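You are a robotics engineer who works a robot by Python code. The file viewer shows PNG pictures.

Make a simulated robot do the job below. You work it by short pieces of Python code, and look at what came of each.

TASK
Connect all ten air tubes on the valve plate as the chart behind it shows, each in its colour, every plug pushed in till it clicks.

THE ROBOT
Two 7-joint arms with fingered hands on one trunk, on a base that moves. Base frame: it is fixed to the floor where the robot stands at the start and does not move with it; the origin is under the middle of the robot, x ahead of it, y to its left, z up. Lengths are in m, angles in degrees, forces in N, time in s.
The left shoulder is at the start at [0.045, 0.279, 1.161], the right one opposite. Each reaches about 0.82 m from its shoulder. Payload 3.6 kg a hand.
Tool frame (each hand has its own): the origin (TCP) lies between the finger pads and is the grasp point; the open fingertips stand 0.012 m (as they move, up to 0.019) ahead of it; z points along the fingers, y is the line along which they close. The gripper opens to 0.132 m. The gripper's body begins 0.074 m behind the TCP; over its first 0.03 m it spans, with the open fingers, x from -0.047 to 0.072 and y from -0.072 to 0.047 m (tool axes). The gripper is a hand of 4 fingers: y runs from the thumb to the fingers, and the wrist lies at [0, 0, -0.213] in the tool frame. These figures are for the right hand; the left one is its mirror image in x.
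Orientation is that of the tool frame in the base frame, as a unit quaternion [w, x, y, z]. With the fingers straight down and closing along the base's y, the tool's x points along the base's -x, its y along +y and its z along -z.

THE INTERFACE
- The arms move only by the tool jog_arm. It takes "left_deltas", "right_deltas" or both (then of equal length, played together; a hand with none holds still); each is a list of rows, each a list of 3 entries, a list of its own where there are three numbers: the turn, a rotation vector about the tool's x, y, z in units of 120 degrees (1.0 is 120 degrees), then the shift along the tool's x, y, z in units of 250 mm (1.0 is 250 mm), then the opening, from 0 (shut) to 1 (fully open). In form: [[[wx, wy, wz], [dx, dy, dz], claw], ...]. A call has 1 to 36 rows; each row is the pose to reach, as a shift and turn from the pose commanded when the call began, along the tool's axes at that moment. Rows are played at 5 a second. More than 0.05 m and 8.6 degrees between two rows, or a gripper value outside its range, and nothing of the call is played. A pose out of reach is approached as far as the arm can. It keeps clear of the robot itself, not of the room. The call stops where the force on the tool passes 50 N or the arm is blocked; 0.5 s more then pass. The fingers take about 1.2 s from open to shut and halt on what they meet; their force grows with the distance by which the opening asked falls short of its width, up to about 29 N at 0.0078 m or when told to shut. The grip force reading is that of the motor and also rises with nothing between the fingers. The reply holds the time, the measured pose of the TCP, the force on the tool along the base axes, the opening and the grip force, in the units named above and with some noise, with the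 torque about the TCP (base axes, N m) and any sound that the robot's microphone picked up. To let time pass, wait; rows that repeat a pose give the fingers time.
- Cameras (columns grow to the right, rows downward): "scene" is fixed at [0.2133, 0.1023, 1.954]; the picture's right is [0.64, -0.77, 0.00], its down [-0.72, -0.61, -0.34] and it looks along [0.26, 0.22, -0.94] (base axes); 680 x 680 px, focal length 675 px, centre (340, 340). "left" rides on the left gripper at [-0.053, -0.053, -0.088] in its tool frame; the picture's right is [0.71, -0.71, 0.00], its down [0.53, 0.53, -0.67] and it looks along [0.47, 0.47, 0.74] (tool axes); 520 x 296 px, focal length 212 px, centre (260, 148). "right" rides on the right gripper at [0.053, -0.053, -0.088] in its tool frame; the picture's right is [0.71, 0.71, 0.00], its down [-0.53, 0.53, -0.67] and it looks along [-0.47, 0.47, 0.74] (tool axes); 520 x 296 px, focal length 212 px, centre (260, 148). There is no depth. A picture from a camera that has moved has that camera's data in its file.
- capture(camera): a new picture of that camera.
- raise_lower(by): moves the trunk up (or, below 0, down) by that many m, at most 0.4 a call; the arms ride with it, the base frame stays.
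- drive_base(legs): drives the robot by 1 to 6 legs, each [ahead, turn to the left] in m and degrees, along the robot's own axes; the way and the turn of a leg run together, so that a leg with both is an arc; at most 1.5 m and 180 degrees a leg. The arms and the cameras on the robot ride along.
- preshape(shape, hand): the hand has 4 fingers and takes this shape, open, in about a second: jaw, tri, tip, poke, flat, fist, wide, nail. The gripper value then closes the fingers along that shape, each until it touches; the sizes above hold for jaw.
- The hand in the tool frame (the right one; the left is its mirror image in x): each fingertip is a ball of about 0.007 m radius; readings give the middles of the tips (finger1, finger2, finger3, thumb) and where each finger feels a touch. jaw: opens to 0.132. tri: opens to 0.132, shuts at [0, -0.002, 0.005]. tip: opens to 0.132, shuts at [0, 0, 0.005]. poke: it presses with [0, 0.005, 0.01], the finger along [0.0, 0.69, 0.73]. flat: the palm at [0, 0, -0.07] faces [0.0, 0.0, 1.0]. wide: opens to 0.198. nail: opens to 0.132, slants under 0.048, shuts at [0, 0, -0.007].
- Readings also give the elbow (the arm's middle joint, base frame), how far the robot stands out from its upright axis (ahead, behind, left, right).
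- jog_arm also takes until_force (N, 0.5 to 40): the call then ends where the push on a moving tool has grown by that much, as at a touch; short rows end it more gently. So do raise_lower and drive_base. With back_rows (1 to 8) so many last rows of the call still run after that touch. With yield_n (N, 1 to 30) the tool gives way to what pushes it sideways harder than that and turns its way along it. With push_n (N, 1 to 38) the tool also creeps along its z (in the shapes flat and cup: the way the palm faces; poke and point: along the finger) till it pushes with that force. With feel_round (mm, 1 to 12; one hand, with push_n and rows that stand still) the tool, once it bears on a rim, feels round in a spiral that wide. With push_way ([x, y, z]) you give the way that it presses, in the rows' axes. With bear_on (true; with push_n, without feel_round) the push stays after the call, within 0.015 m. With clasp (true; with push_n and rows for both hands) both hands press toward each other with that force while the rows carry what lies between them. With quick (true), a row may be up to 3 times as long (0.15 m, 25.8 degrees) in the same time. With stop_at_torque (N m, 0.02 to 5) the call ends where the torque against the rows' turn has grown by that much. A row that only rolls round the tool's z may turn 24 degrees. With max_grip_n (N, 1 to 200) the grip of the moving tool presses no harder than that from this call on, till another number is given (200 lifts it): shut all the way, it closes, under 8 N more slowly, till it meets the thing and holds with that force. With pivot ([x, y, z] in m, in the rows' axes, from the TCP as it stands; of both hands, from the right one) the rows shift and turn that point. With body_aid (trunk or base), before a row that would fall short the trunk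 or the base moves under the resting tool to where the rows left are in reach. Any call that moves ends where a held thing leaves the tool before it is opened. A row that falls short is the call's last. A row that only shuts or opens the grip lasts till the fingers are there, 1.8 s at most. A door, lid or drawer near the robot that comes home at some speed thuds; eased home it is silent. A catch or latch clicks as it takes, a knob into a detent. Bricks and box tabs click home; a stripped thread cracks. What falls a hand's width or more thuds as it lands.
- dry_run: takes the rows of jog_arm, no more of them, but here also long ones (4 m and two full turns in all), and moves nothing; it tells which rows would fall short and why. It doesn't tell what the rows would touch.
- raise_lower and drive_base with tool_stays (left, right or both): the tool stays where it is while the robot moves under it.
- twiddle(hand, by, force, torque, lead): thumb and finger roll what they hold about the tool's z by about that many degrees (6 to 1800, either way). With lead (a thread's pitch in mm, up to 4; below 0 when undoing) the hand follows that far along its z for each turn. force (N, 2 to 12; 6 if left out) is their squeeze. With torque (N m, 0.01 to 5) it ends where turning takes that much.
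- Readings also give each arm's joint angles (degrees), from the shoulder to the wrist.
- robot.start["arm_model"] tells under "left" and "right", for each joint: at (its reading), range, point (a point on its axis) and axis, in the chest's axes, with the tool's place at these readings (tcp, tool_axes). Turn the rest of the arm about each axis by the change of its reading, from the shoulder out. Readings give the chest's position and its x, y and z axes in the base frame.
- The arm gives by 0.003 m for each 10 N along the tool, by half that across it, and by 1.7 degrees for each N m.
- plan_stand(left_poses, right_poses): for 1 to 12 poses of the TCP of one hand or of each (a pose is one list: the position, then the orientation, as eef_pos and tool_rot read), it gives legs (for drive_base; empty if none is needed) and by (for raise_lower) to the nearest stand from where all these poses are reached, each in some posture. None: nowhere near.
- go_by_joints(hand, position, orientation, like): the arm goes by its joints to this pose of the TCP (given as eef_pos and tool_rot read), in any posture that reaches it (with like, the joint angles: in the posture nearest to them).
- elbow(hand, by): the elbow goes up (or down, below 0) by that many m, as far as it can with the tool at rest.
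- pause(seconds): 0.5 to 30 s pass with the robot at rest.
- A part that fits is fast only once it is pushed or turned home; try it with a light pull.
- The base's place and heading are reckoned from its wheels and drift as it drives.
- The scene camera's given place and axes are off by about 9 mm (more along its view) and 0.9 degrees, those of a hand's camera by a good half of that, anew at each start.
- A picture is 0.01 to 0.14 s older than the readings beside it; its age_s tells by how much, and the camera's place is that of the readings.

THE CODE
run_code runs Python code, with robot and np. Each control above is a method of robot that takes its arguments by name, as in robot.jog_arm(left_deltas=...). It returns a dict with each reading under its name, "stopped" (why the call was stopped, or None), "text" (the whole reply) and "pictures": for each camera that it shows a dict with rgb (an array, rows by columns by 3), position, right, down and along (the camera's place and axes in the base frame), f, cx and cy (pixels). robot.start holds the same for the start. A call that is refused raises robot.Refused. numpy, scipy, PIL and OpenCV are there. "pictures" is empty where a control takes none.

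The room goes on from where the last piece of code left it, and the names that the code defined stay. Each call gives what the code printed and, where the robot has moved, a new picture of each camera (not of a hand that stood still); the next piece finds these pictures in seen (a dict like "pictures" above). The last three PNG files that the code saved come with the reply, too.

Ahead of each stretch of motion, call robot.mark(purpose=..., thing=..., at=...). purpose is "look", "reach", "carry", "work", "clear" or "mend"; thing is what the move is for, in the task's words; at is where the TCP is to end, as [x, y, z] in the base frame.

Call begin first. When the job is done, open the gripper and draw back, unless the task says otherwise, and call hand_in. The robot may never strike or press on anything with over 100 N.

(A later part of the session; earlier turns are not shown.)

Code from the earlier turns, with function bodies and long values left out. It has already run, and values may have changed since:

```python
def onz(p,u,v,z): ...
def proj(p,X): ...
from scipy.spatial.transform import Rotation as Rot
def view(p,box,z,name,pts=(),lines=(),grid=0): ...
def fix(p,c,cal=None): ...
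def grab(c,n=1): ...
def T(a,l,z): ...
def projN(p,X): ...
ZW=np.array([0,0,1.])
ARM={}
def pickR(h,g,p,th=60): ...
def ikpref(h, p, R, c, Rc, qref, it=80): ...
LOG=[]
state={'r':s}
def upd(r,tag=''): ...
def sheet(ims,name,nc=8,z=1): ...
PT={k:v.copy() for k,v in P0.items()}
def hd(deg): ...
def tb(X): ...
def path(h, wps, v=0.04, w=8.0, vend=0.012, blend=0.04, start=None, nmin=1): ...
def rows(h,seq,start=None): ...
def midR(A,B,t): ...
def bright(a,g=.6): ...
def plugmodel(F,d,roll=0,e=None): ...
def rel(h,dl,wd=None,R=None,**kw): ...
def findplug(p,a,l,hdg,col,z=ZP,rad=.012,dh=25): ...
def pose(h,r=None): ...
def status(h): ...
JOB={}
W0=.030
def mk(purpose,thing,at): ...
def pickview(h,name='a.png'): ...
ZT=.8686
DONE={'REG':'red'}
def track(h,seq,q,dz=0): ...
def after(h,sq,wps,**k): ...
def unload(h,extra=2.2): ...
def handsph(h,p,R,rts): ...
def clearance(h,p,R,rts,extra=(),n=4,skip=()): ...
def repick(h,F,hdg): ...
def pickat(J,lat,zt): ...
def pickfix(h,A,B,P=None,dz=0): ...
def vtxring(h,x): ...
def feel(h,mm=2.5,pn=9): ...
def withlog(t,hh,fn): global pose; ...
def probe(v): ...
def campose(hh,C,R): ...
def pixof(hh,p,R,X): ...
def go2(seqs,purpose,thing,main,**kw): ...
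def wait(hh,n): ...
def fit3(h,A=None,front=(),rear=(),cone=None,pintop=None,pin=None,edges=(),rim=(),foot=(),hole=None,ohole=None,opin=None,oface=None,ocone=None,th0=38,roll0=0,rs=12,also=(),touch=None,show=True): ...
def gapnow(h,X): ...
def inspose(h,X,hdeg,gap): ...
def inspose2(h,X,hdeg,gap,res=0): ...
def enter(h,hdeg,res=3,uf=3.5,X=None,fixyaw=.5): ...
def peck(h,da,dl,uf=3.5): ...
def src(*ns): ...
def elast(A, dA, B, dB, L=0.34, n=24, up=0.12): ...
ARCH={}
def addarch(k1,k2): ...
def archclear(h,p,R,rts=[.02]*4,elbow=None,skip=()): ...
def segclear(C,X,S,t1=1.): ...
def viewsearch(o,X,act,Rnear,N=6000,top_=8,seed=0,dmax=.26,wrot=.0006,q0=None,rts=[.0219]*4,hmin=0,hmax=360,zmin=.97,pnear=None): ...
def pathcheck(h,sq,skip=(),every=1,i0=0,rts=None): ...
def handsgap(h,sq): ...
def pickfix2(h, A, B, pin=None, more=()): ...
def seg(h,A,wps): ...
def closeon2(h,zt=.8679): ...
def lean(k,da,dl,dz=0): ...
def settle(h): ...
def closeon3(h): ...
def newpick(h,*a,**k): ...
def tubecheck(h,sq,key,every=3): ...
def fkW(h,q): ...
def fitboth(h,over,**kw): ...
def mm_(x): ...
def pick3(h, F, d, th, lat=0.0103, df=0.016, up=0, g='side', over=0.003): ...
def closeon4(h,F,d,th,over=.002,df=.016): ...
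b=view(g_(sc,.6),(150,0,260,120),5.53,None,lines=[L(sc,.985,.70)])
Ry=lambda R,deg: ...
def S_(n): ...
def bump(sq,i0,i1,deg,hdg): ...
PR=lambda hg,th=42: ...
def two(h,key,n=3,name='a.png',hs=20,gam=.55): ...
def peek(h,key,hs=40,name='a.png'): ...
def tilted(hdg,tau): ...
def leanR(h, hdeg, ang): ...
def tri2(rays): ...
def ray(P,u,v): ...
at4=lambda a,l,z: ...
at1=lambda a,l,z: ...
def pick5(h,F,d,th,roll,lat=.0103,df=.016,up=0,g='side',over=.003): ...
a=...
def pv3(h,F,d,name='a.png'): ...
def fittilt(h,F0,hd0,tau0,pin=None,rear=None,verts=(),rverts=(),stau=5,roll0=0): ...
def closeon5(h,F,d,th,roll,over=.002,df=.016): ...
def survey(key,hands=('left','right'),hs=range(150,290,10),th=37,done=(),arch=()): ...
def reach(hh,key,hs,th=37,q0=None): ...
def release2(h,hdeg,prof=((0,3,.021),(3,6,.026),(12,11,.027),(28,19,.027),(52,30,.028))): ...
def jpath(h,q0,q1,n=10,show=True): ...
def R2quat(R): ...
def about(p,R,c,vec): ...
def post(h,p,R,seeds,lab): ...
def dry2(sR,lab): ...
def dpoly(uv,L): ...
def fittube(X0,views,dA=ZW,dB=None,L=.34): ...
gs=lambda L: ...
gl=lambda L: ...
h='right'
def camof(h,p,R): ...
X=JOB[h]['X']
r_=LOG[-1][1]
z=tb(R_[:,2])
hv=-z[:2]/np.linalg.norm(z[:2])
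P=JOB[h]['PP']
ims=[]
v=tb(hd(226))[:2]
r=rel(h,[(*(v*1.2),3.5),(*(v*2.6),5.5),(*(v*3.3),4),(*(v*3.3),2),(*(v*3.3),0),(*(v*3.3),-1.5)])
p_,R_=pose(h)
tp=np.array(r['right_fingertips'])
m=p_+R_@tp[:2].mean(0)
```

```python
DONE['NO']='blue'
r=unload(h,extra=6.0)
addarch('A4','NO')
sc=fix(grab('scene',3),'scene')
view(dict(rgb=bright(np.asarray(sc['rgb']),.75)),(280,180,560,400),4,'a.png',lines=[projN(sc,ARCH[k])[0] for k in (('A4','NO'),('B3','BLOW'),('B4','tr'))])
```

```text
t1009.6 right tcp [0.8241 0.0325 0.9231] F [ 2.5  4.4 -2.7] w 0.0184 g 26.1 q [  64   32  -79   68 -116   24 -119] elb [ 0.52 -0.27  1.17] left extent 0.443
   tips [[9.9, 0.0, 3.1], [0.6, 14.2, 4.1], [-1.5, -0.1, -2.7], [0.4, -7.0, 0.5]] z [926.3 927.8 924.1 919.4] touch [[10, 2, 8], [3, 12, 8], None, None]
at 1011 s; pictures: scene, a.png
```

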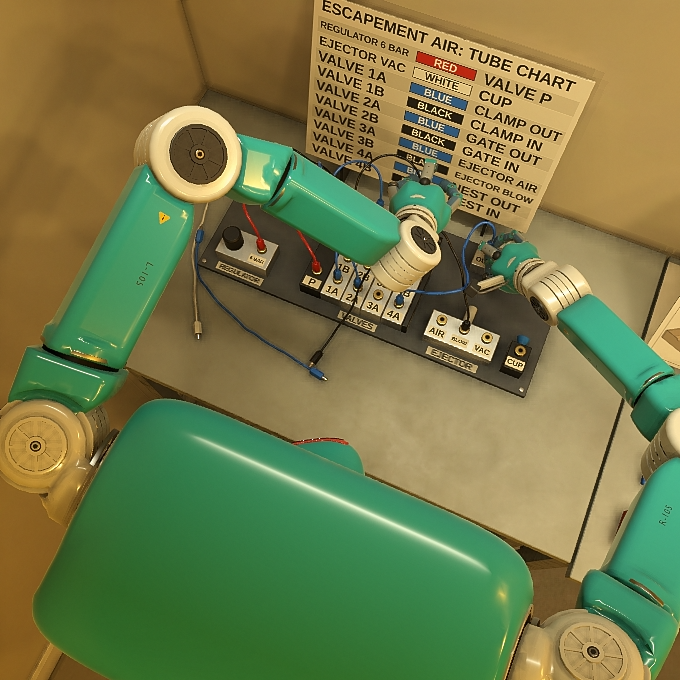

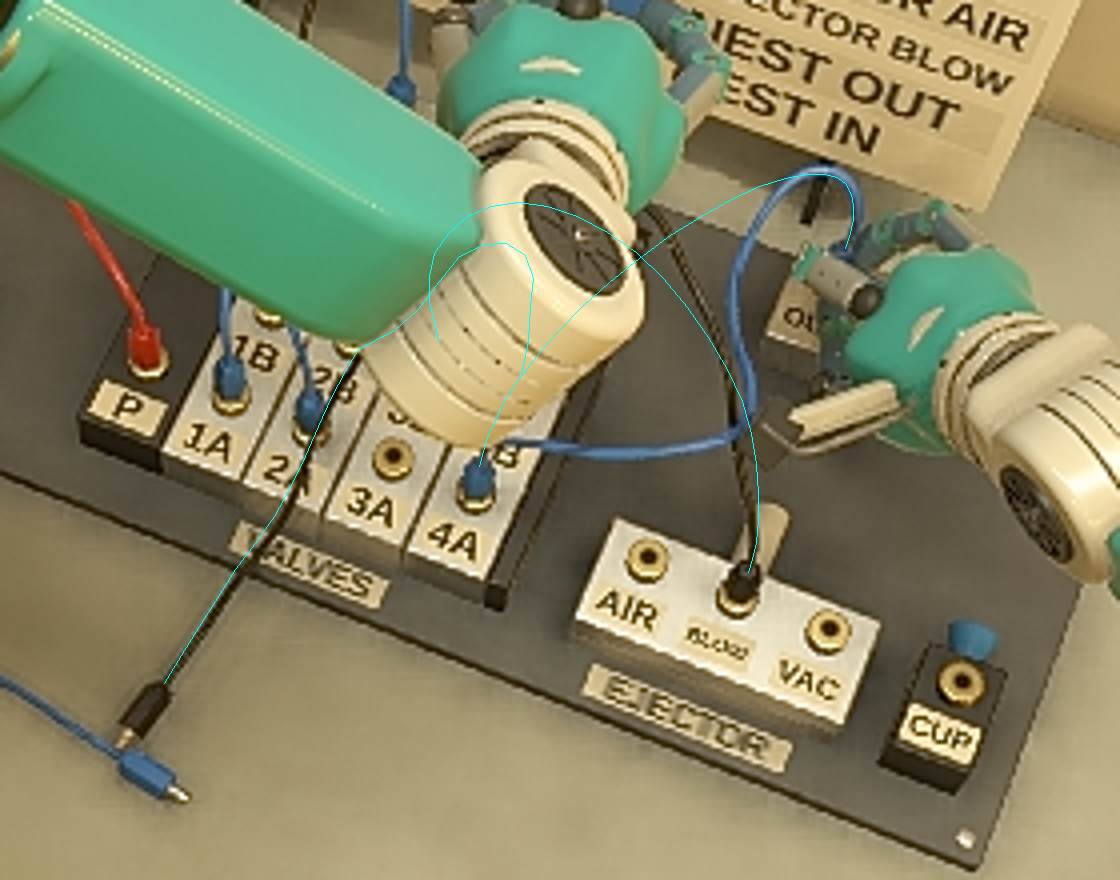

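```python
print('start',robot.start.get('stands out'),robot.start.get('chest position'),robot.start.get('robot x, y, heading'),robot.start.get('chest axes'))
for i in range(8):
    t_,r_=LOG[i];print(i,t_,r_['time_s'],r_.get('stands out'),r_.get('chest position'),r_.get('robot x, y, heading'),r_.get('trunk travel left (down, up)'),r_['stopped'])
r=state['r'];c_=np.array(r['chest position']);Rc_=np.array(r['chest axes']).T
lo,hi=np.degrees(ARM[h]['rng'].T);print(lo,hi)
Fk,hk,v=findplug(sc,.536,.244,169,'black')
for dz in (-.08,-.10,-.12):
  for th in (34,37,40):
    for yaw in (0,-6,-12):
        p,R=pick5(h,Fk,tilted(hk+yaw,0),th,0,.0125)
        q,e,P_=ikpref(h,p,R,c_+[0,0,dz],Rc_,np.array([80,10,-100,60,-90,85,-50.]),80)
        if e<.003 and q[3]>30:
            print(dz,th,yaw,q.round(),'m',np.minimum(q-lo,hi-q).min().round(),'elb',tb(P_[3]).round(2),archclear(h,p,R,[.021]*4,P_[3],skip=[('B4','tr')])[:2],clearance(h,p,R,[.021]*4,n=3)[1:])
```

```text
start [0.432, 0.25, 0.64, 0.347] [0.0067, 0.0003, 1.1479] [0.0003, -0.0021, 0.1] [[0.9996, 0.0, -0.0294], [0.0, 1.0, -0.0001], [0.0294, 0.0001, 0.9996]]
0  2.1 [0.432, 0.25, 0.64, 0.347] [0.0023, 0.0004, 1.2676] [0.0003, -0.0021, 0.1] [-0.545, 0.131] None
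1  7.8 [0.493, 0.25, 0.64, 0.629] [0.0026, -0.0002, 1.2688] [0.0003, -0.0021, 0.1] [-0.545, 0.131] None
2  11.8 [0.493, 0.25, 0.388, 0.629] [0.0011, 0.0, 1.2681] [0.0003, -0.0021, 0.1] [-0.545, 0.131] None
3  17.5 [0.493, 0.25, 0.388, 0.629] [0.165, 0.1526, 1.2667] [0.1653, 0.1512, 17.2] [-0.544, 0.131] None
4  19.2 [0.492, 0.258, 0.363, 0.629] [0.165, 0.1516, 1.2679] [0.1653, 0.1512, 17.2] [-0.544, 0.131] None
5  19.8 [0.492, 0.259, 0.363, 0.629] [0.1651, 0.1516, 1.2679] [0.1653, 0.1512, 17.2] [-0.544, 0.131] None
6  22.0 [0.492, 0.261, 0.363, 0.629] [0.1648, 0.1515, 1.2679] [0.1653, 0.1512, 17.2] [-0.544, 0.131] stopped in row 6 (left hand): the force on the tool changed by as much as was asked; the commanded pose now lies on the row's line, as far along as the tool got
7  23.1 [0.492, 0.261, 0.357, 0.629] [0.1651, 0.1516, 1.2679] [0.1653, 0.1512, 17.2] [-0.544, 0.131] None
[ -66.  -23. -147.    2. -164. -115. -172.] [170. 147. 147. 144. 164. 115. 172.]
plug face [0.5362 0.244  0.8665] heading 170.0 fit 0.81
-0.08 34 -6 [ 86. -11. -92.  35. -50.  82. -65.] m 12.0 elb [ 0.5  -0.02  1.14] [('A2-GO', 31, 'palm'), ('REG-P', 47, 'cam')] [('plate', 23.1, 'f1.2.0'), ('valve', 34.6, 'f1.2.5')]
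-0.08 34 -12 [ 86.  -6. -91.  44. -51.  76. -57.] m 17.0 elb [ 0.52 -0.04  1.15] [('A2-GO', 40, 'palm'), ('A4-NO', 41, 'palm')] [('plate', 22.1, 'f1.2.0'), ('valve', 34.0, 'f1.2.5')]
-0.08 37 -12 [ 85.  -7. -91.  40. -48.  78. -60.] m 16.0 elb [ 0.51 -0.04  1.14] [('A4-NO', 31, 'palm'), ('A2-GO', 34, 'palm')] [('plate', 20.0, 'f1.2.0'), ('valve', 31.5, 'f1.2.5')]
-0.08 40 -12 [ 84.  -9. -91.  35. -46.  81. -63.] m 14.0 elb [ 0.51 -0.03  1.13] [('A4-NO', 22, 'palm'), ('A2-GO', 28, 'palm')] [('plate', 18.0, 'f1.2.0'), ('valve', 28.3, 'palm')]
-0.1 34 -6 [ 89.  -9. -91.  39. -49.  81. -63.] m 14.0 elb [ 0.51 -0.03  1.14] [('A2-GO', 31, 'palm'), ('A4-NO', 46, 'forearm')] [('plate', 23.1, 'f1.2.0'), ('valve', 34.6, 'f1.2.5')]
-0.1 34 -12 [ 88.  -4. -91.  47. -50.  76. -55.] m 19.0 elb [ 0.52 -0.05  1.14] [('A2-GO', 40, 'palm'), ('A4-NO', 41, 'palm')] [('plate', 22.1, 'f1.2.0'), ('valve', 34.0, 'f1.2.5')]
-0.1 37 -6 [ 88. -11. -91.  34. -47.  84. -66.] m 12.0 elb [ 0.51 -0.02  1.13] [('A2-GO', 23, 'palm'), ('A4-NO', 37, 'forearm')] [('plate', 21.0, 'f1.2.0'), ('valve', 31.8, 'palm')]
-0.1 37 -12 [ 87.  -5. -91.  43. -47.  78. -58.] m 18.0 elb [ 0.52 -0.04  1.14] [('A4-NO', 31, 'palm'), ('A2-GO', 34, 'palm')] [('plate', 20.0, 'f1.2.0'), ('valve', 31.5, 'f1.2.5')]
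-0.1 40 -12 [ 86.  -7. -91.  39. -44.  80. -61.] m 16.0 elb [ 0.52 -0.04  1.13] [('A4-NO', 22, 'palm'), ('A2-GO', 28, 'palm')] [('plate', 18.0, 'f1.2.0'), ('valve', 28.3, 'palm')]
-0.12 34 0 [ 92. -12. -91.  34. -47.  87. -69.] m 11.0 elb [ 0.5  -0.01  1.13] [('A2-GO', 24, 'palm'), ('A1-CO', 37, 'palm')] [('plate', 24.6, 'f1.2.0'), ('valve', 35.8, 'palm')]
-0.12 34 -6 [ 91.  -7. -91.  42. -47.  81. -61.] m 16.0 elb [ 0.52 -0.03  1.13] [('A2-GO', 31, 'palm'), ('A4-NO', 44, 'forearm')] [('plate', 23.1, 'f1.2.0'), ('valve', 34.6, 'f1.2.5')]
-0.12 34 -12 [ 90.  -3. -91.  50. -48.  76. -54.] m 20.0 elb [ 0.53 -0.05  1.14] [('A2-GO', 40, 'palm'), ('A4-NO', 41, 'forearm')] [('plate', 22.1, 'f1.2.0'), ('valve', 34.0, 'f1.2.5')]
-0.12 37 -6 [ 90.  -8. -91.  38. -45.  84. -64.] m 15.0 elb [ 0.51 -0.03  1.13] [('A2-GO', 23, 'palm'), ('A4-NO', 35, 'forearm')] [('plate', 21.0, 'f1.2.0'), ('valve', 31.8, 'palm')]
-0.12 37 -12 [ 90.  -3. -91.  46. -46.  78. -56.] m 20.0 elb [ 0.52 -0.05  1.13] [('A4-NO', 31, 'forearm'), ('A2-GO', 34, 'palm')] [('plate', 20.0, 'f1.2.0'), ('valve', 31.5, 'f1.2.5')]
-0.12 40 -6 [ 89. -10. -91.  32. -43.  88. -67.] m 13.0 elb [ 0.51 -0.02  1.12] [('A2-GO', 16, 'palm'), ('A4-NO', 26, 'forearm')] [('plate', 19.0, 'f1.2.0'), ('valve', 26.9, 'palm')]
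-0.12 40 -12 [ 89.  -4. -90.  43. -43.  80. -59.] m 19.0 elb [ 0.52 -0.05  1.12] [('A4-NO', 21, 'forearm'), ('A2-GO', 28, 'palm')] [('plate', 18.0, 'f1.2.0'), ('valve', 28.3, 'palm')]
at 1011 s; pictures: none, as the robot has not moved
```

```python
a=robot.start['pictures']['scene']['rgb'];b=LOG[1][1]['pictures']['scene']['rgb'];c=LOG[3][1]['pictures'].get('scene',sc)['rgb']
sheet([np.asarray(x,np.uint8) for x in (a,b,sc['rgb'])],'c.png',3)
print(robot.start.keys())
print(robot.start['text'][:3000])
```

```text
Traceback (most recent call last):
  File "code362", line 1, in <module>
    a=robot.start['pictures']['scene']['rgb'];b=LOG[1][1]['pictures']['scene']['rgb'];c=LOG[3][1]['pictures'].get('scene',sc)['rgb']
                                                ~~~~~~~~~~~~~~~~~~~~~^^^^^^^^^
KeyError: 'scene'
at 1011 s; pictures: none, as the robot has not moved
```

```python
print([(i,list(LOG[i][1]['pictures'].keys())) for i in range(6)])
L_=[robot.start['pictures']['scene']['rgb']]+[LOG[i][1]['pictures']['scene']['rgb'] for i in range(4) if 'scene' in LOG[i][1]['pictures']][:1]+[sc['rgb']]
sheet([np.asarray(x).astype(np.uint8) for x in L_],'c.png',3)
print(robot.start.keys())
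print(robot.start['text'][:2500])
```

```text
[(0, []), (1, []), (2, []), (3, []), (4, []), (5, [])]
dict_keys(['stopped', 'text', 'time_s', 'left_eef_pos', 'left_tool_rot', 'left_wrist_force', 'left_torque', 'left_width', 'left_gripper_force', 'left_shape', 'left_fingertips', 'left_joint angles', 'left_elbow', 'right_eef_pos', 'right_tool_rot', 'right_wrist_force', 'right_torque', 'right_width', 'right_gripper_force', 'right_shape', 'right_fingertips', 'right_joint angles', 'right_elbow', 'trunk travel left (down, up)', 'robot x, y, heading', 'stands out', 'chest position', 'chest axes', 'pictures', 'arm_model'])
time_s: 0.0
left_eef_pos: [0.3428, 0.4856, 1.1759]
left_tool_rot: [0.0, -0.001, 1.0, 0.0]
left_wrist_force: [0.7, -0.5, 0.0]
left_torque: [0.02, 0.01, -0.02]
left_width: 0.1321
left_gripper_force: 0.1
left_shape: jaw
left_fingertips: [[-0.0729, 0.0005, 0.0045], [-0.0001, 0.072, 0.0048], [0.0732, -0.0004, 0.0055], [-0.0002, -0.0732, 0.0055]]
left_joint angles: [69.6, 102.0, -36.3, 101.0, -67.3, 115.3, -64.2]
left_elbow: [0.0993, 0.575, 1.2591]
right_eef_pos: [0.3519, 0.0476, 1.1699]
right_tool_rot: [0.0, 0.0, 1.0, 0.0]
right_wrist_force: [0.6, -0.1, -0.7]
right_torque: [0.0, 0.03, -0.01]
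right_width: 0.1317
right_gripper_force: 0.1
right_shape: jaw
right_fingertips: [[0.0721, -0.0001, 0.0048], [-0.0001, 0.0724, 0.0046], [-0.0722, -0.0001, 0.0041], [-0.0002, -0.0734, 0.0047]]
right_joint angles: [106.5, 15.1, -47.7, 81.9, 101.1, -115.2, 4.3]
right_elbow: [0.3398, -0.2145, 1.2565]
trunk travel left (down, up): [-0.425, 0.251]
robot x, y, heading: [0.0003, -0.0021, 0.1]
stands out: [0.432, 0.25, 0.64, 0.347]
chest position: [0.0067, 0.0003, 1.1479]
chest axes: [[0.9996, 0.0, -0.0294], [0.0, 1.0, -0.0001], [0.0294, 0.0001, 0.9996]]
at 1011 s; pictures: c.png
```

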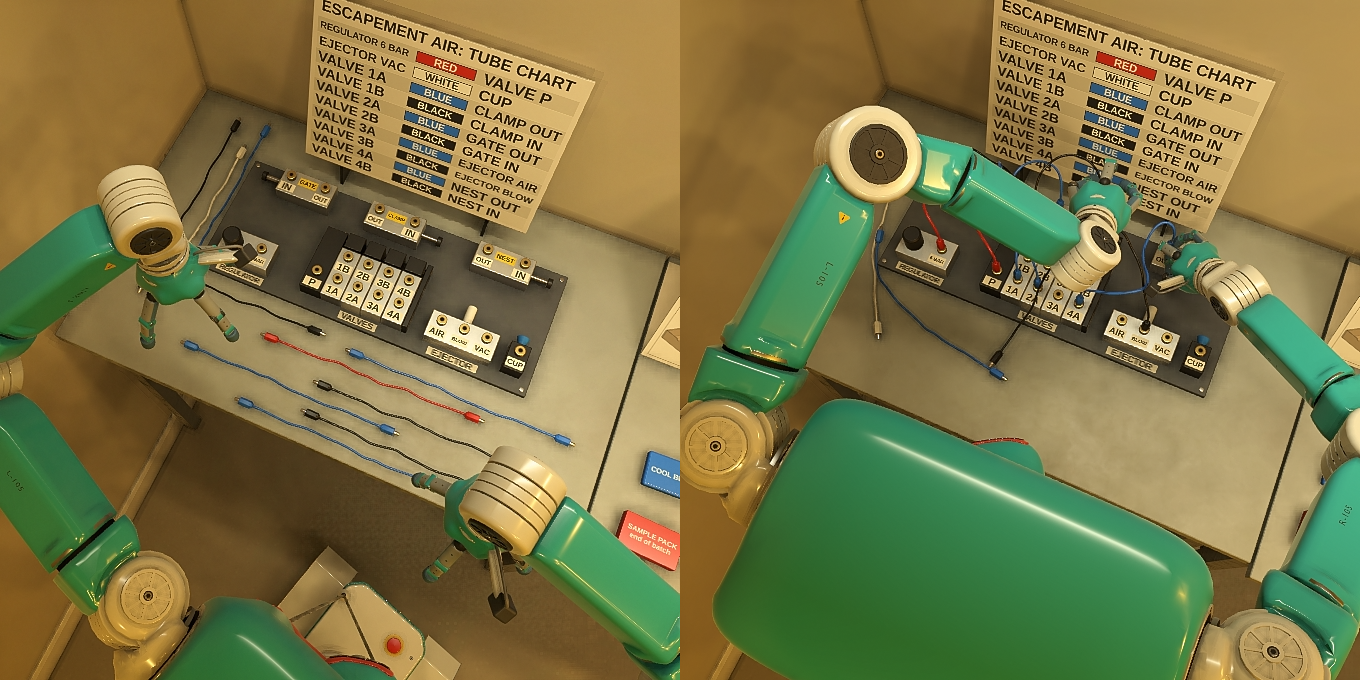

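```python
s0=robot.start['pictures']['scene']
sheet([view(dict(rgb=bright(np.asarray(s0['rgb']),.7)),(260,530,470,680),4,None),view(dict(rgb=bright(np.asarray(sc['rgb']),.7)),(240,390,450,540),4,None)],'c.png',2)
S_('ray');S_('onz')
s0f=dict(sc);s0f['rgb']=s0['rgb']
Rb=Rot.from_euler('z',17.2,degrees=True).as_matrix();b1=np.array([.1653,.1512,0])
for z in np.arange(.7,1.35,.05):
    X1=onz(sc,(348,443),z);loc=Rb.T@(X1-b1);X2=onz(sc,(295,443),z);loc2=Rb.T@(X2-b1)
    print(round(z,2),loc.round(3),loc2.round(3),'table a %.3f'%tb(X1)[0],[proj(sc,loc-[0,0,dz]).round() for dz in (0,.12)],[proj(sc,loc2-[0,0,dz]).round() for dz in (0,.12)])
```

```text
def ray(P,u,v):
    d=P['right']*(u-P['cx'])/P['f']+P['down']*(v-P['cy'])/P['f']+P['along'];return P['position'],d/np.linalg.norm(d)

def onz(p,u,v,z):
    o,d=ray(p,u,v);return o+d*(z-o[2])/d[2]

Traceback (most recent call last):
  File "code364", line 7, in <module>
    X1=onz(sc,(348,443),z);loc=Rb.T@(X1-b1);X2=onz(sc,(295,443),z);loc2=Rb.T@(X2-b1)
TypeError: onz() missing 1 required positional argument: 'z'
at 1011 s; pictures: c.png
```

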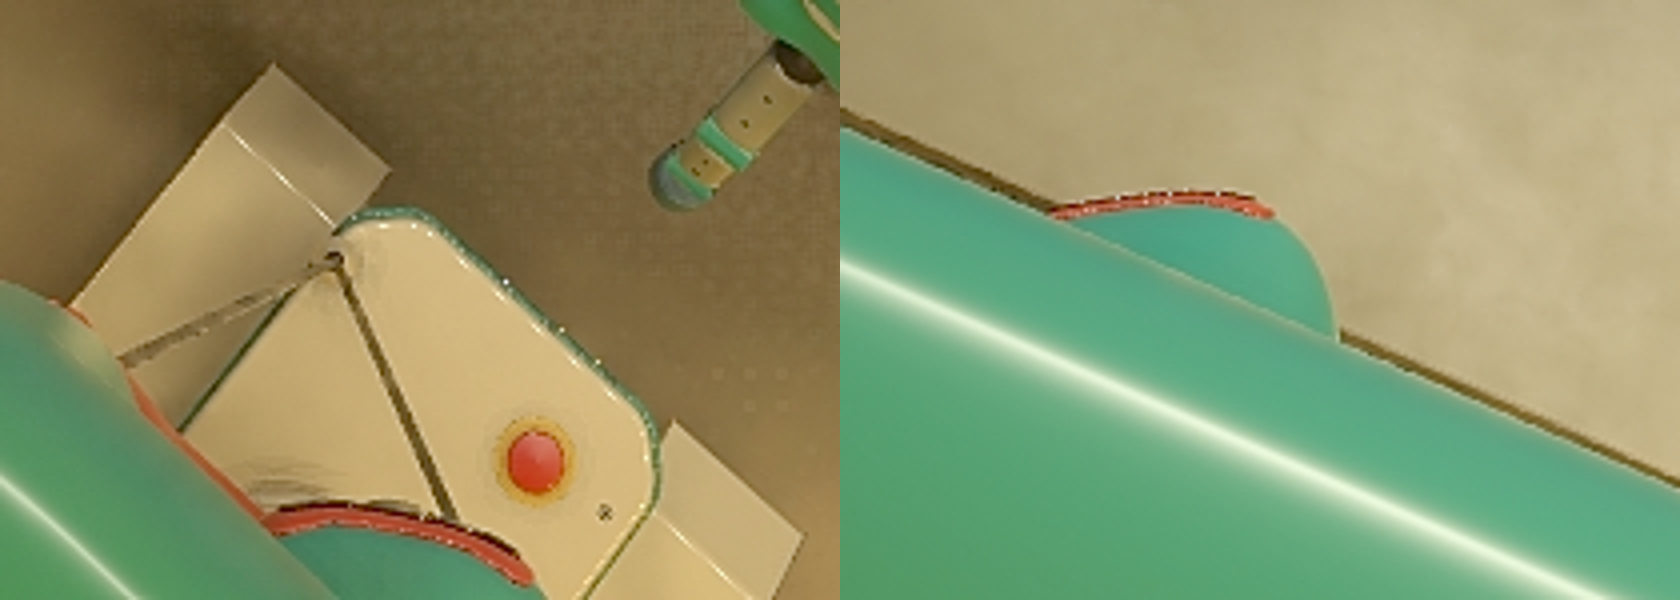

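```python
for z in np.arange(.8,1.35,.05):
    X1=onz(sc,348,443.2,z);loc=Rb.T@(X1-b1)
    print(round(z,2),loc.round(3),'table a %.3f'%tb(X1)[0],[proj(sc,loc-[0,0,dz]).round() for dz in (0,.06,.12)])
print('seen at start (392.5,674.5)')
for z in (.9,1.0,1.05,1.1,1.15,1.2):
    print(z,'front of part',tb(onz(sc,352,449,z)).round(3))
```

```text
0.8 [0.243 0.044 0.8  ] table a 0.445 [array([395., 599.]), array([393., 598.]), array([391., 598.])]
0.85 [0.234 0.039 0.85 ] table a 0.436 [array([395., 606.]), array([393., 605.]), array([391., 605.])]
0.9 [0.225 0.034 0.9  ] table a 0.427 [array([395., 615.]), array([393., 613.]), array([392., 612.])]
0.95 [0.216 0.03  0.95 ] table a 0.418 [array([396., 624.]), array([394., 622.]), array([392., 620.])]
1.0 [0.207 0.025 1.   ] table a 0.409 [array([396., 634.]), array([394., 631.]), array([392., 629.])]
1.05 [0.198 0.02  1.05 ] table a 0.400 [array([397., 645.]), array([394., 642.]), array([392., 638.])]
1.1 [0.189 0.016 1.1  ] table a 0.391 [array([397., 658.]), array([395., 653.]), array([392., 649.])]
1.15 [0.18  0.011 1.15 ] table a 0.382 [array([398., 673.]), array([395., 667.]), array([393., 661.])]
1.2 [0.171 0.006 1.2  ] table a 0.373 [array([399., 689.]), array([395., 682.]), array([393., 675.])]
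1.25 [0.162 0.001 1.25 ] table a 0.364 [array([399., 709.]), array([396., 699.]), array([393., 690.])]
1.3 [ 0.153 -0.003  1.3  ] table a 0.356 [array([400., 732.]), array([397., 719.]), array([393., 708.])]
seen at start (392.5,674.5)
0.9 front of part [0.421 0.121 0.9  ]
1.0 front of part [0.404 0.112 1.   ]
1.05 front of part [0.395 0.108 1.05 ]
1.1 front of part [0.387 0.104 1.1  ]
1.15 front of part [0.378 0.1   1.15 ]
1.2 front of part [0.369 0.095 1.2  ]
at 1011 s; pictures: none, as the robot has not moved
```

```python
h='right';DZ=.12
p0,R0=pose(h)
sq0=release2(h,226)
def mkR(yaw,th):
    R=pickR(h,'side',hd(hk+yaw),th);J_=dict(h=h,F=Fk,p=hd(hk),hdg=hk,th=th,g='side',df=.016,R=R,yaw=yaw,roll=0)
    return pickat(J_,.0155,ZT+.006),R,J_
for yaw,th in ((-6,36),(-9,37),(-12,37),(-12,40)):
    ph,Rh,J_=mkR(yaw,th)
    wps=[(T(.765,-.04,.99),midR(R0,Rh,.05),.028),(T(.70,-.075,1.07),midR(R0,Rh,.22),.028),(T(.59,-.02,1.10),midR(R0,Rh,.5),W0),(T(.535,.12,1.06),midR(R0,Rh,.8),W0),(ph+[0,0,DZ+.012],Rh,W0),(ph+[0,0,DZ],Rh,W0)]
    sqR=after(h,sq0,wps)
    Q,E,EL,M=track(h,sqR,np.array(state['r'][h+'_joint angles']))
    t_=robot.dry_run(right_deltas=rows(h,sqR))['text'];print(yaw,th,len(sqR),Q[-1].round(),t_[:330])
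for i in range(0,len(sqR),2):print(i,tb(sqR[i][0]).round(3),Q[i].round(),E[i].round(4),EL[i].round(2),archclear(h,*sqR[i][:2],[.021]*4,T(*EL[i]))[:2])
```

```text
-6 36 23 [ 88.  -8. -82.  39. -56.  87. -61.] right hand would fall short: row 16, 17, 18, 19, 20, 21, 22, 23 (row 16: the arm would meet the other arm; short by 0.033 m and 7.0 degrees; no clear posture reaches the last pose from here; it does with the base 0.1 m ahead and 0.0 to the left and the trunk moved by -0.3; with body_aid the robot looks for a place from which the
-9 37 23 [ 87.  -6. -82.  41. -55.  85. -58.] right hand would fall short: row 16, 17, 18, 19, 20, 21, 22, 23 (row 16: the arm would meet the other arm; short by 0.038 m and 7.0 degrees; no clear posture reaches the last pose from here; it does with the base 0.1 m ahead and 0.0 to the left and the trunk moved by -0.3; with body_aid the robot looks for a place from which the
-12 37 23 [ 86.  -4. -81.  45. -56.  82. -54.] right hand would fall short: row 16, 17, 18, 19, 20, 21, 22, 23 (row 16: the arm would meet the other arm; short by 0.039 m and 7.0 degrees; the last pose is in reach with the trunk moved by -0.35 m; with body_aid the robot looks for a place from which the rows are in reach)
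right fingertips at the last pose, as now bent (base f
-12 40 23 [ 86.  -5. -81.  41. -53.  84. -56.] right hand would fall short: row 16, 17, 18, 19, 20, 21, 22, 23 (row 16: the arm would meet the other arm; short by 0.039 m and 7.0 degrees; no clear posture reaches the last pose from here; it does with the base 0.1 m ahead and 0.0 to the left and the trunk moved by -0.3; with body_aid the robot looks for a place from which the
0 [0.824 0.033 0.926] [  64.   32.  -79.   69. -115.   24. -119.] 0.0 [ 0.52 -0.27  1.17] [('A4-NO', 6, 'f1.0.0'), ('B3-BLOW', 7, 'cam')]
2 [0.816 0.024 0.934] [  63.   35.  -79.   73. -118.   25. -116.] 0.0 [ 0.52 -0.28  1.18] [('B3-BLOW', 1, 'cam'), ('A4-NO', 10, 'f1.0.0')]
4 [ 0.788 -0.005  0.953] [  62.   43.  -78.   86. -125.   27. -109.] 0.0 [ 0.5  -0.33  1.19] [('B3-BLOW', 23, 'cam'), ('A4-NO', 44, 'f1.0.0')]
6 [ 0.763 -0.039  0.991] [  64.   52.  -77.   97. -119.   35. -106.] 0.0 [ 0.49 -0.36  1.22] [('B3-BLOW', 71, 'f4.1.2'), ('A4-NO', 79, 'f1.1.0')]
8 [ 0.718 -0.065  1.048] [  71.   61.  -75.  108. -107.   48.  -98.] 0.0 [ 0.48 -0.39  1.28] [('B3-BLOW', 97, 'f1.0.2'), ('A4-NO', 124, 'f1.1.0')]
10 [ 0.663 -0.056  1.08 ] [ 78.  62. -75. 115. -96.  60. -85.] 0.0 [ 0.48 -0.38  1.31] [('B3-BLOW', 109, 'f1.0.0'), ('A4-NO', 148, 'f1.1.0')]
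12 [ 0.605 -0.027  1.096] [ 84.  57. -75. 118. -86.  69. -70.] 0.0 [ 0.5  -0.36  1.32] [('B3-BLOW', 126, 'f1.0.0'), ('A4-NO', 161, 'f1.1.0')]
14 [0.57  0.031 1.085] [ 87.  45. -77. 111. -78.  73. -57.] 0.0 [ 0.53 -0.3   1.32] [('B3-BLOW', 125, 'f2.1.0'), ('A4-NO', 142, 'f1.1.0')]
16 [0.543 0.1   1.066] [ 87.  31. -79.  98. -69.  74. -49.] 0.0 [ 0.55 -0.23  1.29] [('A4-NO', 125, 'f1.2.0'), ('B3-BLOW', 130, 'f2.2.0')]
18 [0.54  0.171 1.043] [ 87.  16. -80.  77. -61.  77. -49.] 0.0 [ 0.55 -0.15  1.27] [('A4-NO', 114, 'palm'), ('B4-tr', 118, 'f1.2.0')]
20 [0.545 0.224 1.027] [ 86.   2. -81.  55. -55.  81. -53.] 0.0 [ 0.54 -0.08  1.25] [('REG-P', 90, 'cam'), ('A1-CO', 90, 'cam')]
22 [0.547 0.243 1.008] [ 86.  -5. -81.  41. -53.  84. -56.] 0.0 [ 0.52 -0.05  1.23] [('REG-P', 64, 'cam'), ('A1-CO', 69, 'cam')]
at 1014 s; pictures: scene
```

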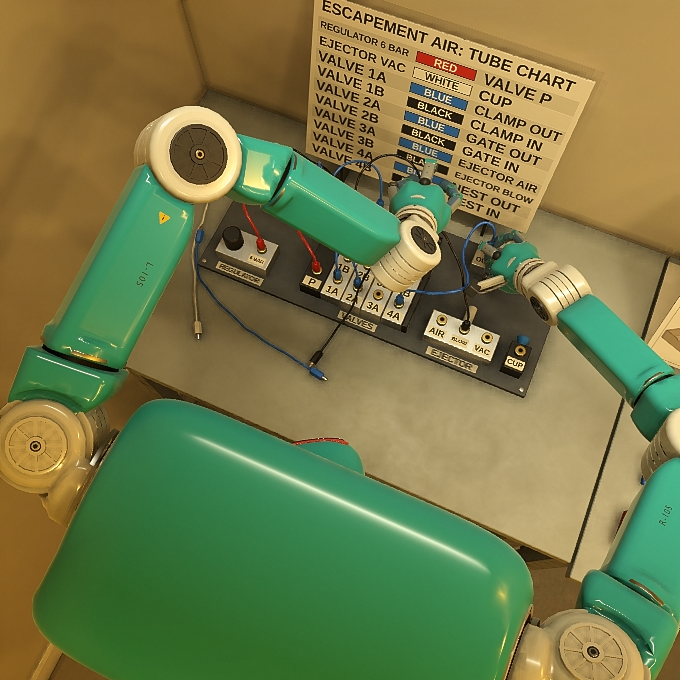

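```python
pl,Rl=pose('left')
WL=T(.745,.345,1.125+DZ)
sqL=path('left',[(pl+T(-.01,.03,.05),Rl,None),(WL,Rl,None)],v=.035)
pathcheck('left',sqL)
for yaw,th in ((-6,36),(-9,37),(-12,37),(-12,40)):
    ph,Rh,J_=mkR(yaw,th)
    wps=[(T(.765,-.04,.99),midR(R0,Rh,.05),.028),(T(.69,-.05,1.06),midR(R0,Rh,.25),.028),(T(.59,.02,1.075),midR(R0,Rh,.55),W0),(T(.545,.14,1.04),midR(R0,Rh,.85),W0),(ph+[0,0,DZ+.008],Rh,W0)]
    sqR=after(h,sq0,wps)
    n=max(len(sqR),len(sqL));sL=sqL+[sqL[-1]]*(n-len(sqL))
    t_=robot.dry_run(right_deltas=rows(h,sqR),left_deltas=rows('left',sL))['text'];print(yaw,th,len(sqR),t_[:330].split('\n')[0])
pathcheck(h,sqR,skip=('NO',),i0=3)
So=handsph('right',ph,Rh,[.02]*4);S=handsph('left',WL-[0,0,DZ],Rl,[.022]*4)
print(min(np.linalg.norm(a[1]-b[1])-a[2]-b[2] for a in S for b in So), archclear('left',WL-[0,0,DZ],Rl,[.022]*4)[:3])
```

```text
left 9 rows; err 0.0000 margin 16 elbow l 0.37..0.53 [(45, 'B3-BLOW', 'f1.1.8', 0), (59, 'A4-NO', 'f1.2.0', 0), (61, 'B1-CI', 'f4.0.0', 0), (74.7, 'chart', 'f3.0.0', 0), (108, 'A1-CO', 'f1.1.0', 3), (113, 'A2-GO', 'f1.1.0', 3)]
-6 36 22 right hand would fall short: row 22 (row 22: the arm would meet the robot's body; short by 0.006 m and 1.0 degrees; no clear posture reaches the last pose from here; it does with the base 0.1 m ahead and 0.0 to the left and the trunk moved by -0.3; with body_aid the robot looks for a place from which the rows are in reach)
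-9 37 22 every row is in reach
-12 37 22 every row is in reach
-12 40 22 every row is in reach
right 22 rows; err 0.0000 margin 18 elbow l -0.38..-0.05 [(4, 'B3-BLOW', 'cam', 3), (18.6, 'nest', 'f3.1.0', 3), (21.0, 'NI', 'f3.1.0', 3), (22, 'A4-NO', 'f1.0.0', 3), (46.9, 'chart', 'f2.1.0', 3), (54.0, 'BLOW', 'f4.2.0', 4)]
0.09373063800379912 [('REG-P', 43, 'f1.1.5'), ('A1-CO', 53, 'f1.1.0'), ('A2-GO', 68, 'f1.0.2')]
at 1017 s; pictures: scene
```

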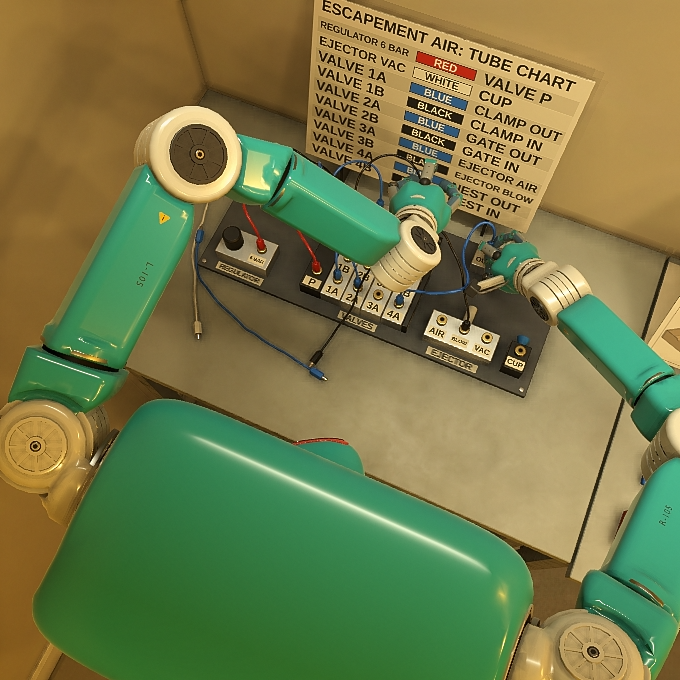

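```python
DZ=.135
ph,Rh,J_=mkR(-11,37)
p0,R0=pose(h)
sq0=[(p0+hd(hh)*x/1000+[0,0,z/1000],R0,w) for hh,x,z,w in ((226,0,3,.021),(226,3,6,.026),(229,12,11,.027),(238,28,20,.027),(246,52,33,.028))]
wps=[(T(.775,-.05,.995),midR(R0,Rh,.05),.028),(T(.69,-.055,1.065),midR(R0,Rh,.25),.028),(T(.59,.02,1.08),midR(R0,Rh,.55),W0),(T(.545,.14,1.05),midR(R0,Rh,.85),W0),(ph+[0,0,DZ+.008],Rh,W0)]
sqR=after(h,sq0,wps)
WL=T(.745,.345,1.125+DZ)
sqL=[(pl,Rl,.03)]*3+path('left',[(pl+T(-.01,.03,.05),Rl,None),(WL,Rl,None)],v=.03)
pathcheck(h,sqR,skip=('NO',),i0=3)
r=go2({'right':sqR,'left':sqL},'reach','black tube, free plug for NEST IN','right',max_grip_n=7)
status('left')
```

```text
right 22 rows; err 0.0000 margin 19 elbow l -0.38..-0.05 [(10, 'B3-BLOW', 'cam', 3), (18.2, 'NI', 'f3.0.8', 3), (19.6, 'nest', 'f3.1.0', 3), (20, 'A4-NO', 'f1.0.0', 3), (42.3, 'chart', 'f2.1.0', 3), (65.8, 'plate', 'f3.1.0', 4)]
right rows 22 err 0.0 margins [81. 20. 66. 30. 45. 31. 53.] elbow l -0.38 -0.051
left rows 22 err 0.0 margins [39. 47. 24. 21. 27. 44. 13.] elbow l 0.36 0.536
hands apart 0.092
t1023.9 right tcp [0.5456 0.2422 1.03  ] F [-0.7 -0.1  0.4] w 0.0293 g 0.0 q [ 84  -3 -73  48 -64  87 -50] elb [ 0.52 -0.05  1.24] left extent 0.625
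   tips [[20.4, 0.4, 5.8], [0.6, 22.0, 4.2], [-22.1, 0.8, 5.5], [-0.4, -22.3, 4.2]] z [1016.5 1017.  1034.6 1036.2] touch []
t1023.9 left tcp [0.7448 0.3439 1.2582] F [-0.7  0.4  0.6] w 0.03 g 0.1 q [ 125   68 -115  124 -130   63 -162] elb [0.43 0.55 1.48] left extent 0.625
   tips [[-22.0, -0.6, 5.2], [-0.1, 20.5, 5.9], [21.4, 0.8, 5.0], [0.1, -20.7, 4.7]] z [1236.6 1256.1 1273.9 1254.8] touch []
at 1024 s; pictures: scene, right, left
```

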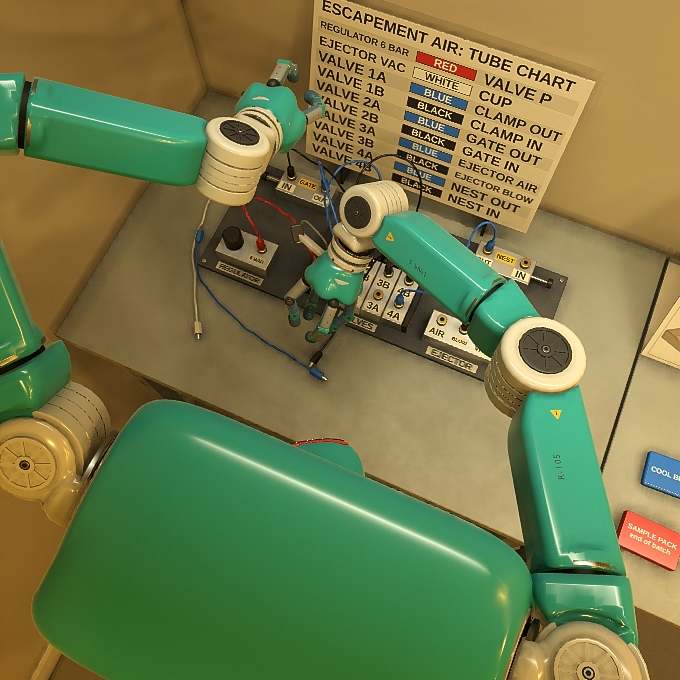

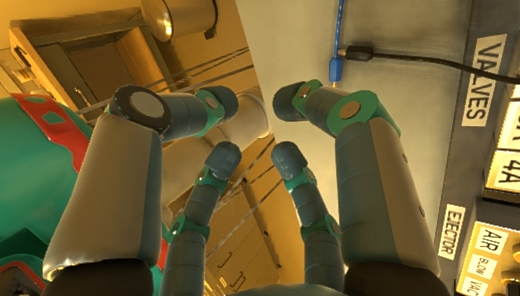

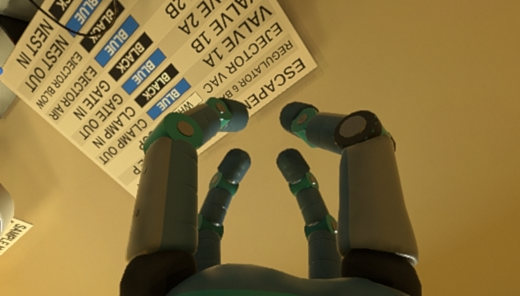

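```python
mk('reach','black tube, free plug for NEST IN',ph+[0,0,.008])
r=upd(robot.raise_lower(by=-DZ),'lower');print(r['stopped']);status('right');status('left');print(r['chest position'],r['chest axes'])
JOB[h]=dict(h=h,thing='black tube, free plug for NEST IN',ztouch=.8671)
J=newpick(h,Fk,hk,37,yaw=-11)
pickview(h)
```

```text
None
t1026.2 right tcp [0.5466 0.2419 0.8951] F [ 0.   0.4 -0.7] w 0.0293 g 0.1 q [ 86  -2 -72  51 -64  87 -48] elb [ 0.53 -0.06  1.09] left extent 0.652
   tips [[20.4, 0.4, 5.8], [0.6, 22.0, 4.2], [-22.1, 0.8, 5.5], [-0.4, -22.3, 4.2]] z [881.7 882.2 899.7 901.4] touch []
t1026.2 left tcp [0.7459 0.3443 1.1245] F [-0.3  0.9 -0.3] w 0.03 g 0.1 q [ 107   72  -89  125 -131   75 -172] elb [0.45 0.58 1.28] left extent 0.652
   tips [[-22.0, -0.6, 5.2], [-0.1, 20.5, 5.9], [21.4, 0.8, 5.0], [0.1, -20.7, 4.7]] z [1102.9 1122.4 1140.2 1121.1] touch []
[0.1711, 0.154, 1.1369] [[0.9546, 0.2961, -0.0333], [-0.2962, 0.9551, 0.0], [0.0318, 0.0099, 0.9994]]
at 1026 s; pictures: scene, right, left, a.png
```

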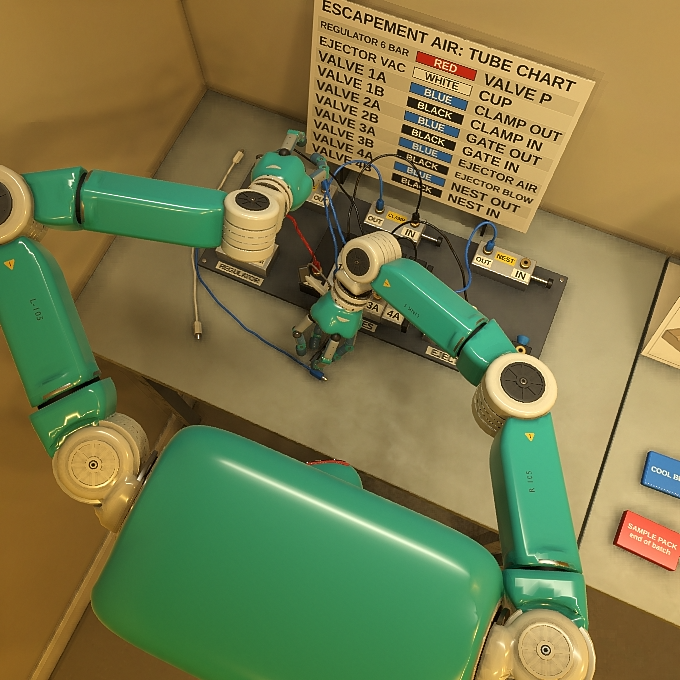

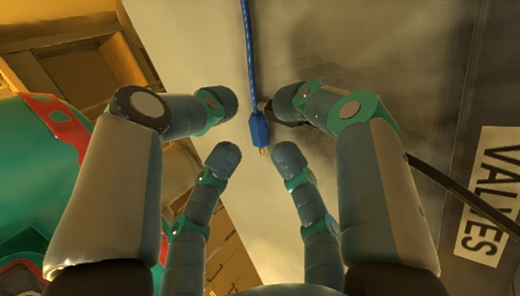

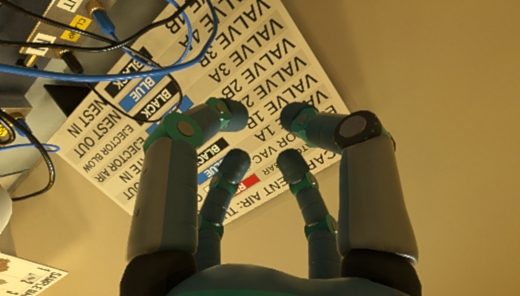

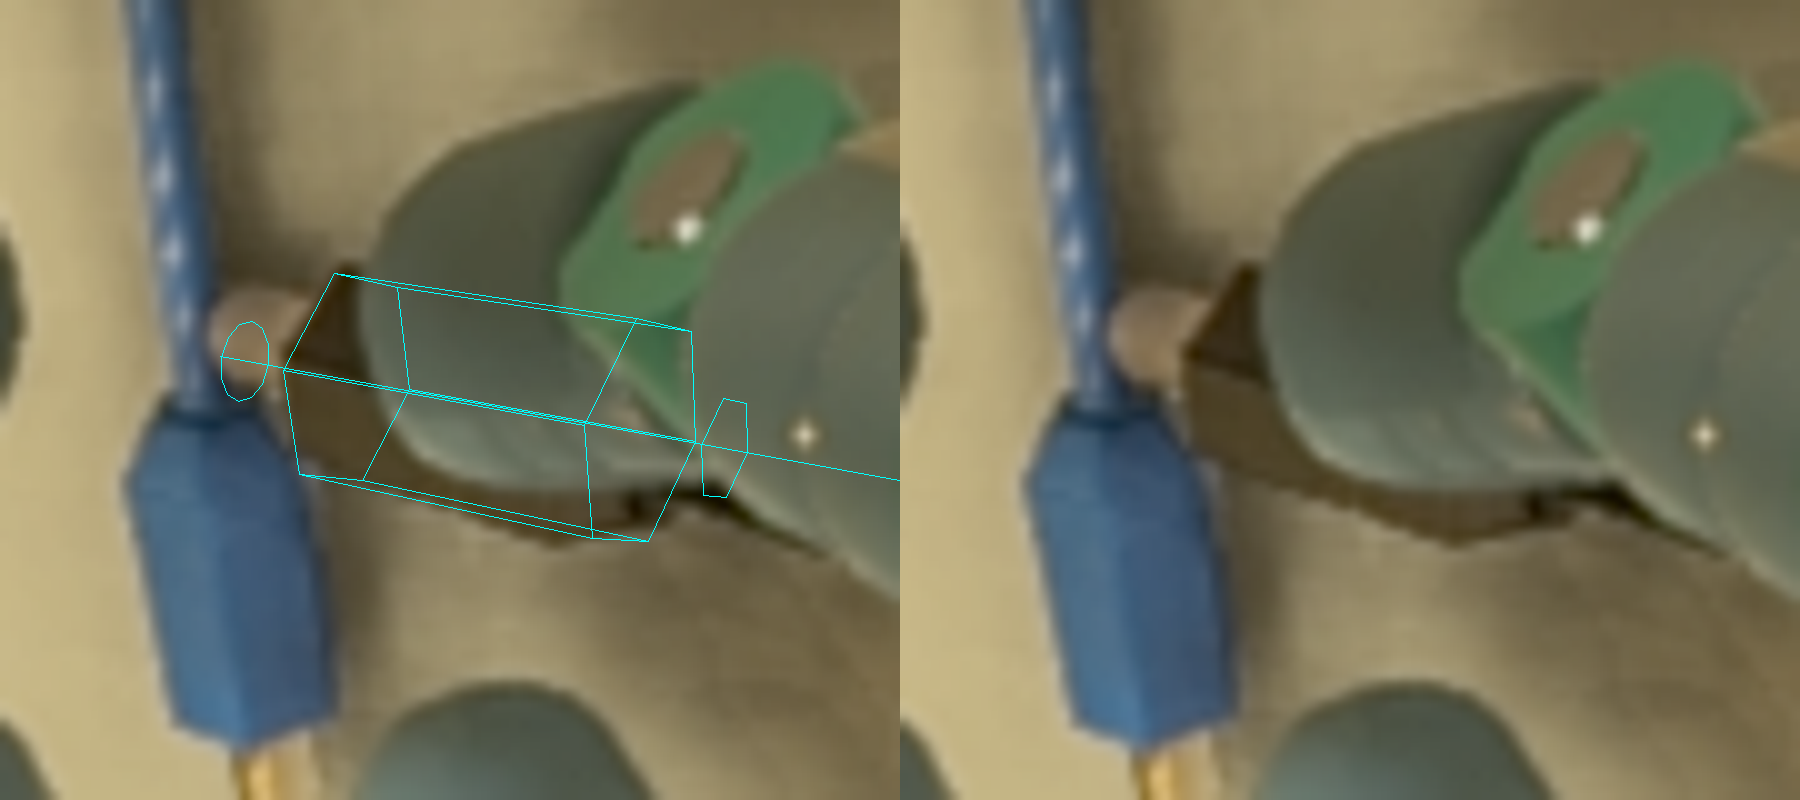

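```python
F,hg=pickfix(h,(568,546),(294,456));print(tb(F),hg)
J=repick(h,F,(hg*2+hk)/3);print(J['hdg'],J['yaw'])
t_=robot.dry_run(right_deltas=rows(h,[(pickat(J,.0155,.867),J['R'],W0),(pickat(J,.0106,.8675),J['R'],W0)]))['text'];print(t_[:200])
if 'every row' in t_:settle(h)
```

```text
axial 0.3 far -1.1 yaw -5.5 [ 0.5  0.  -0.6  0.1 -0.1]
[0.536  0.2451 0.8665] 164.49379342313722
166.32919561542482 -7.329195615424823
every row is in reach
right fingertips at the last pose, as now bent (base frame): [[0.459, 0.407, 0.864], [0.459, 0.376, 0.864], [0.434, 0.378, 0.883], [0.436, 0.409, 0.883]]
  >> stopped in row 6 (right hand): the force on the tool changed by as much as was asked; the commanded pose now lies on the row's line, as far along as the tool got
t1028.0 right tcp [0.5457 0.2434 0.8809] F [ 0.1 -0.8  1.4] w 0.0297 g 0.0 q [ 84  -3 -73  49 -65  86 -50] elb [ 0.53 -0.06  1.09] left extent 0.652
   tips [[21.3, -0.2, 5.3], [-0.1, 21.2, 4.6], [-22.1, 0.8, 5.5], [-0.4, -22.3, 4.2]] z [867.7 868.3 885.6 887.2] touch [[20, 4, 13], [4, 20, 13], None, None]
tip z at touch 0.8679
at 1028 s; pictures: scene, right, a.png
```

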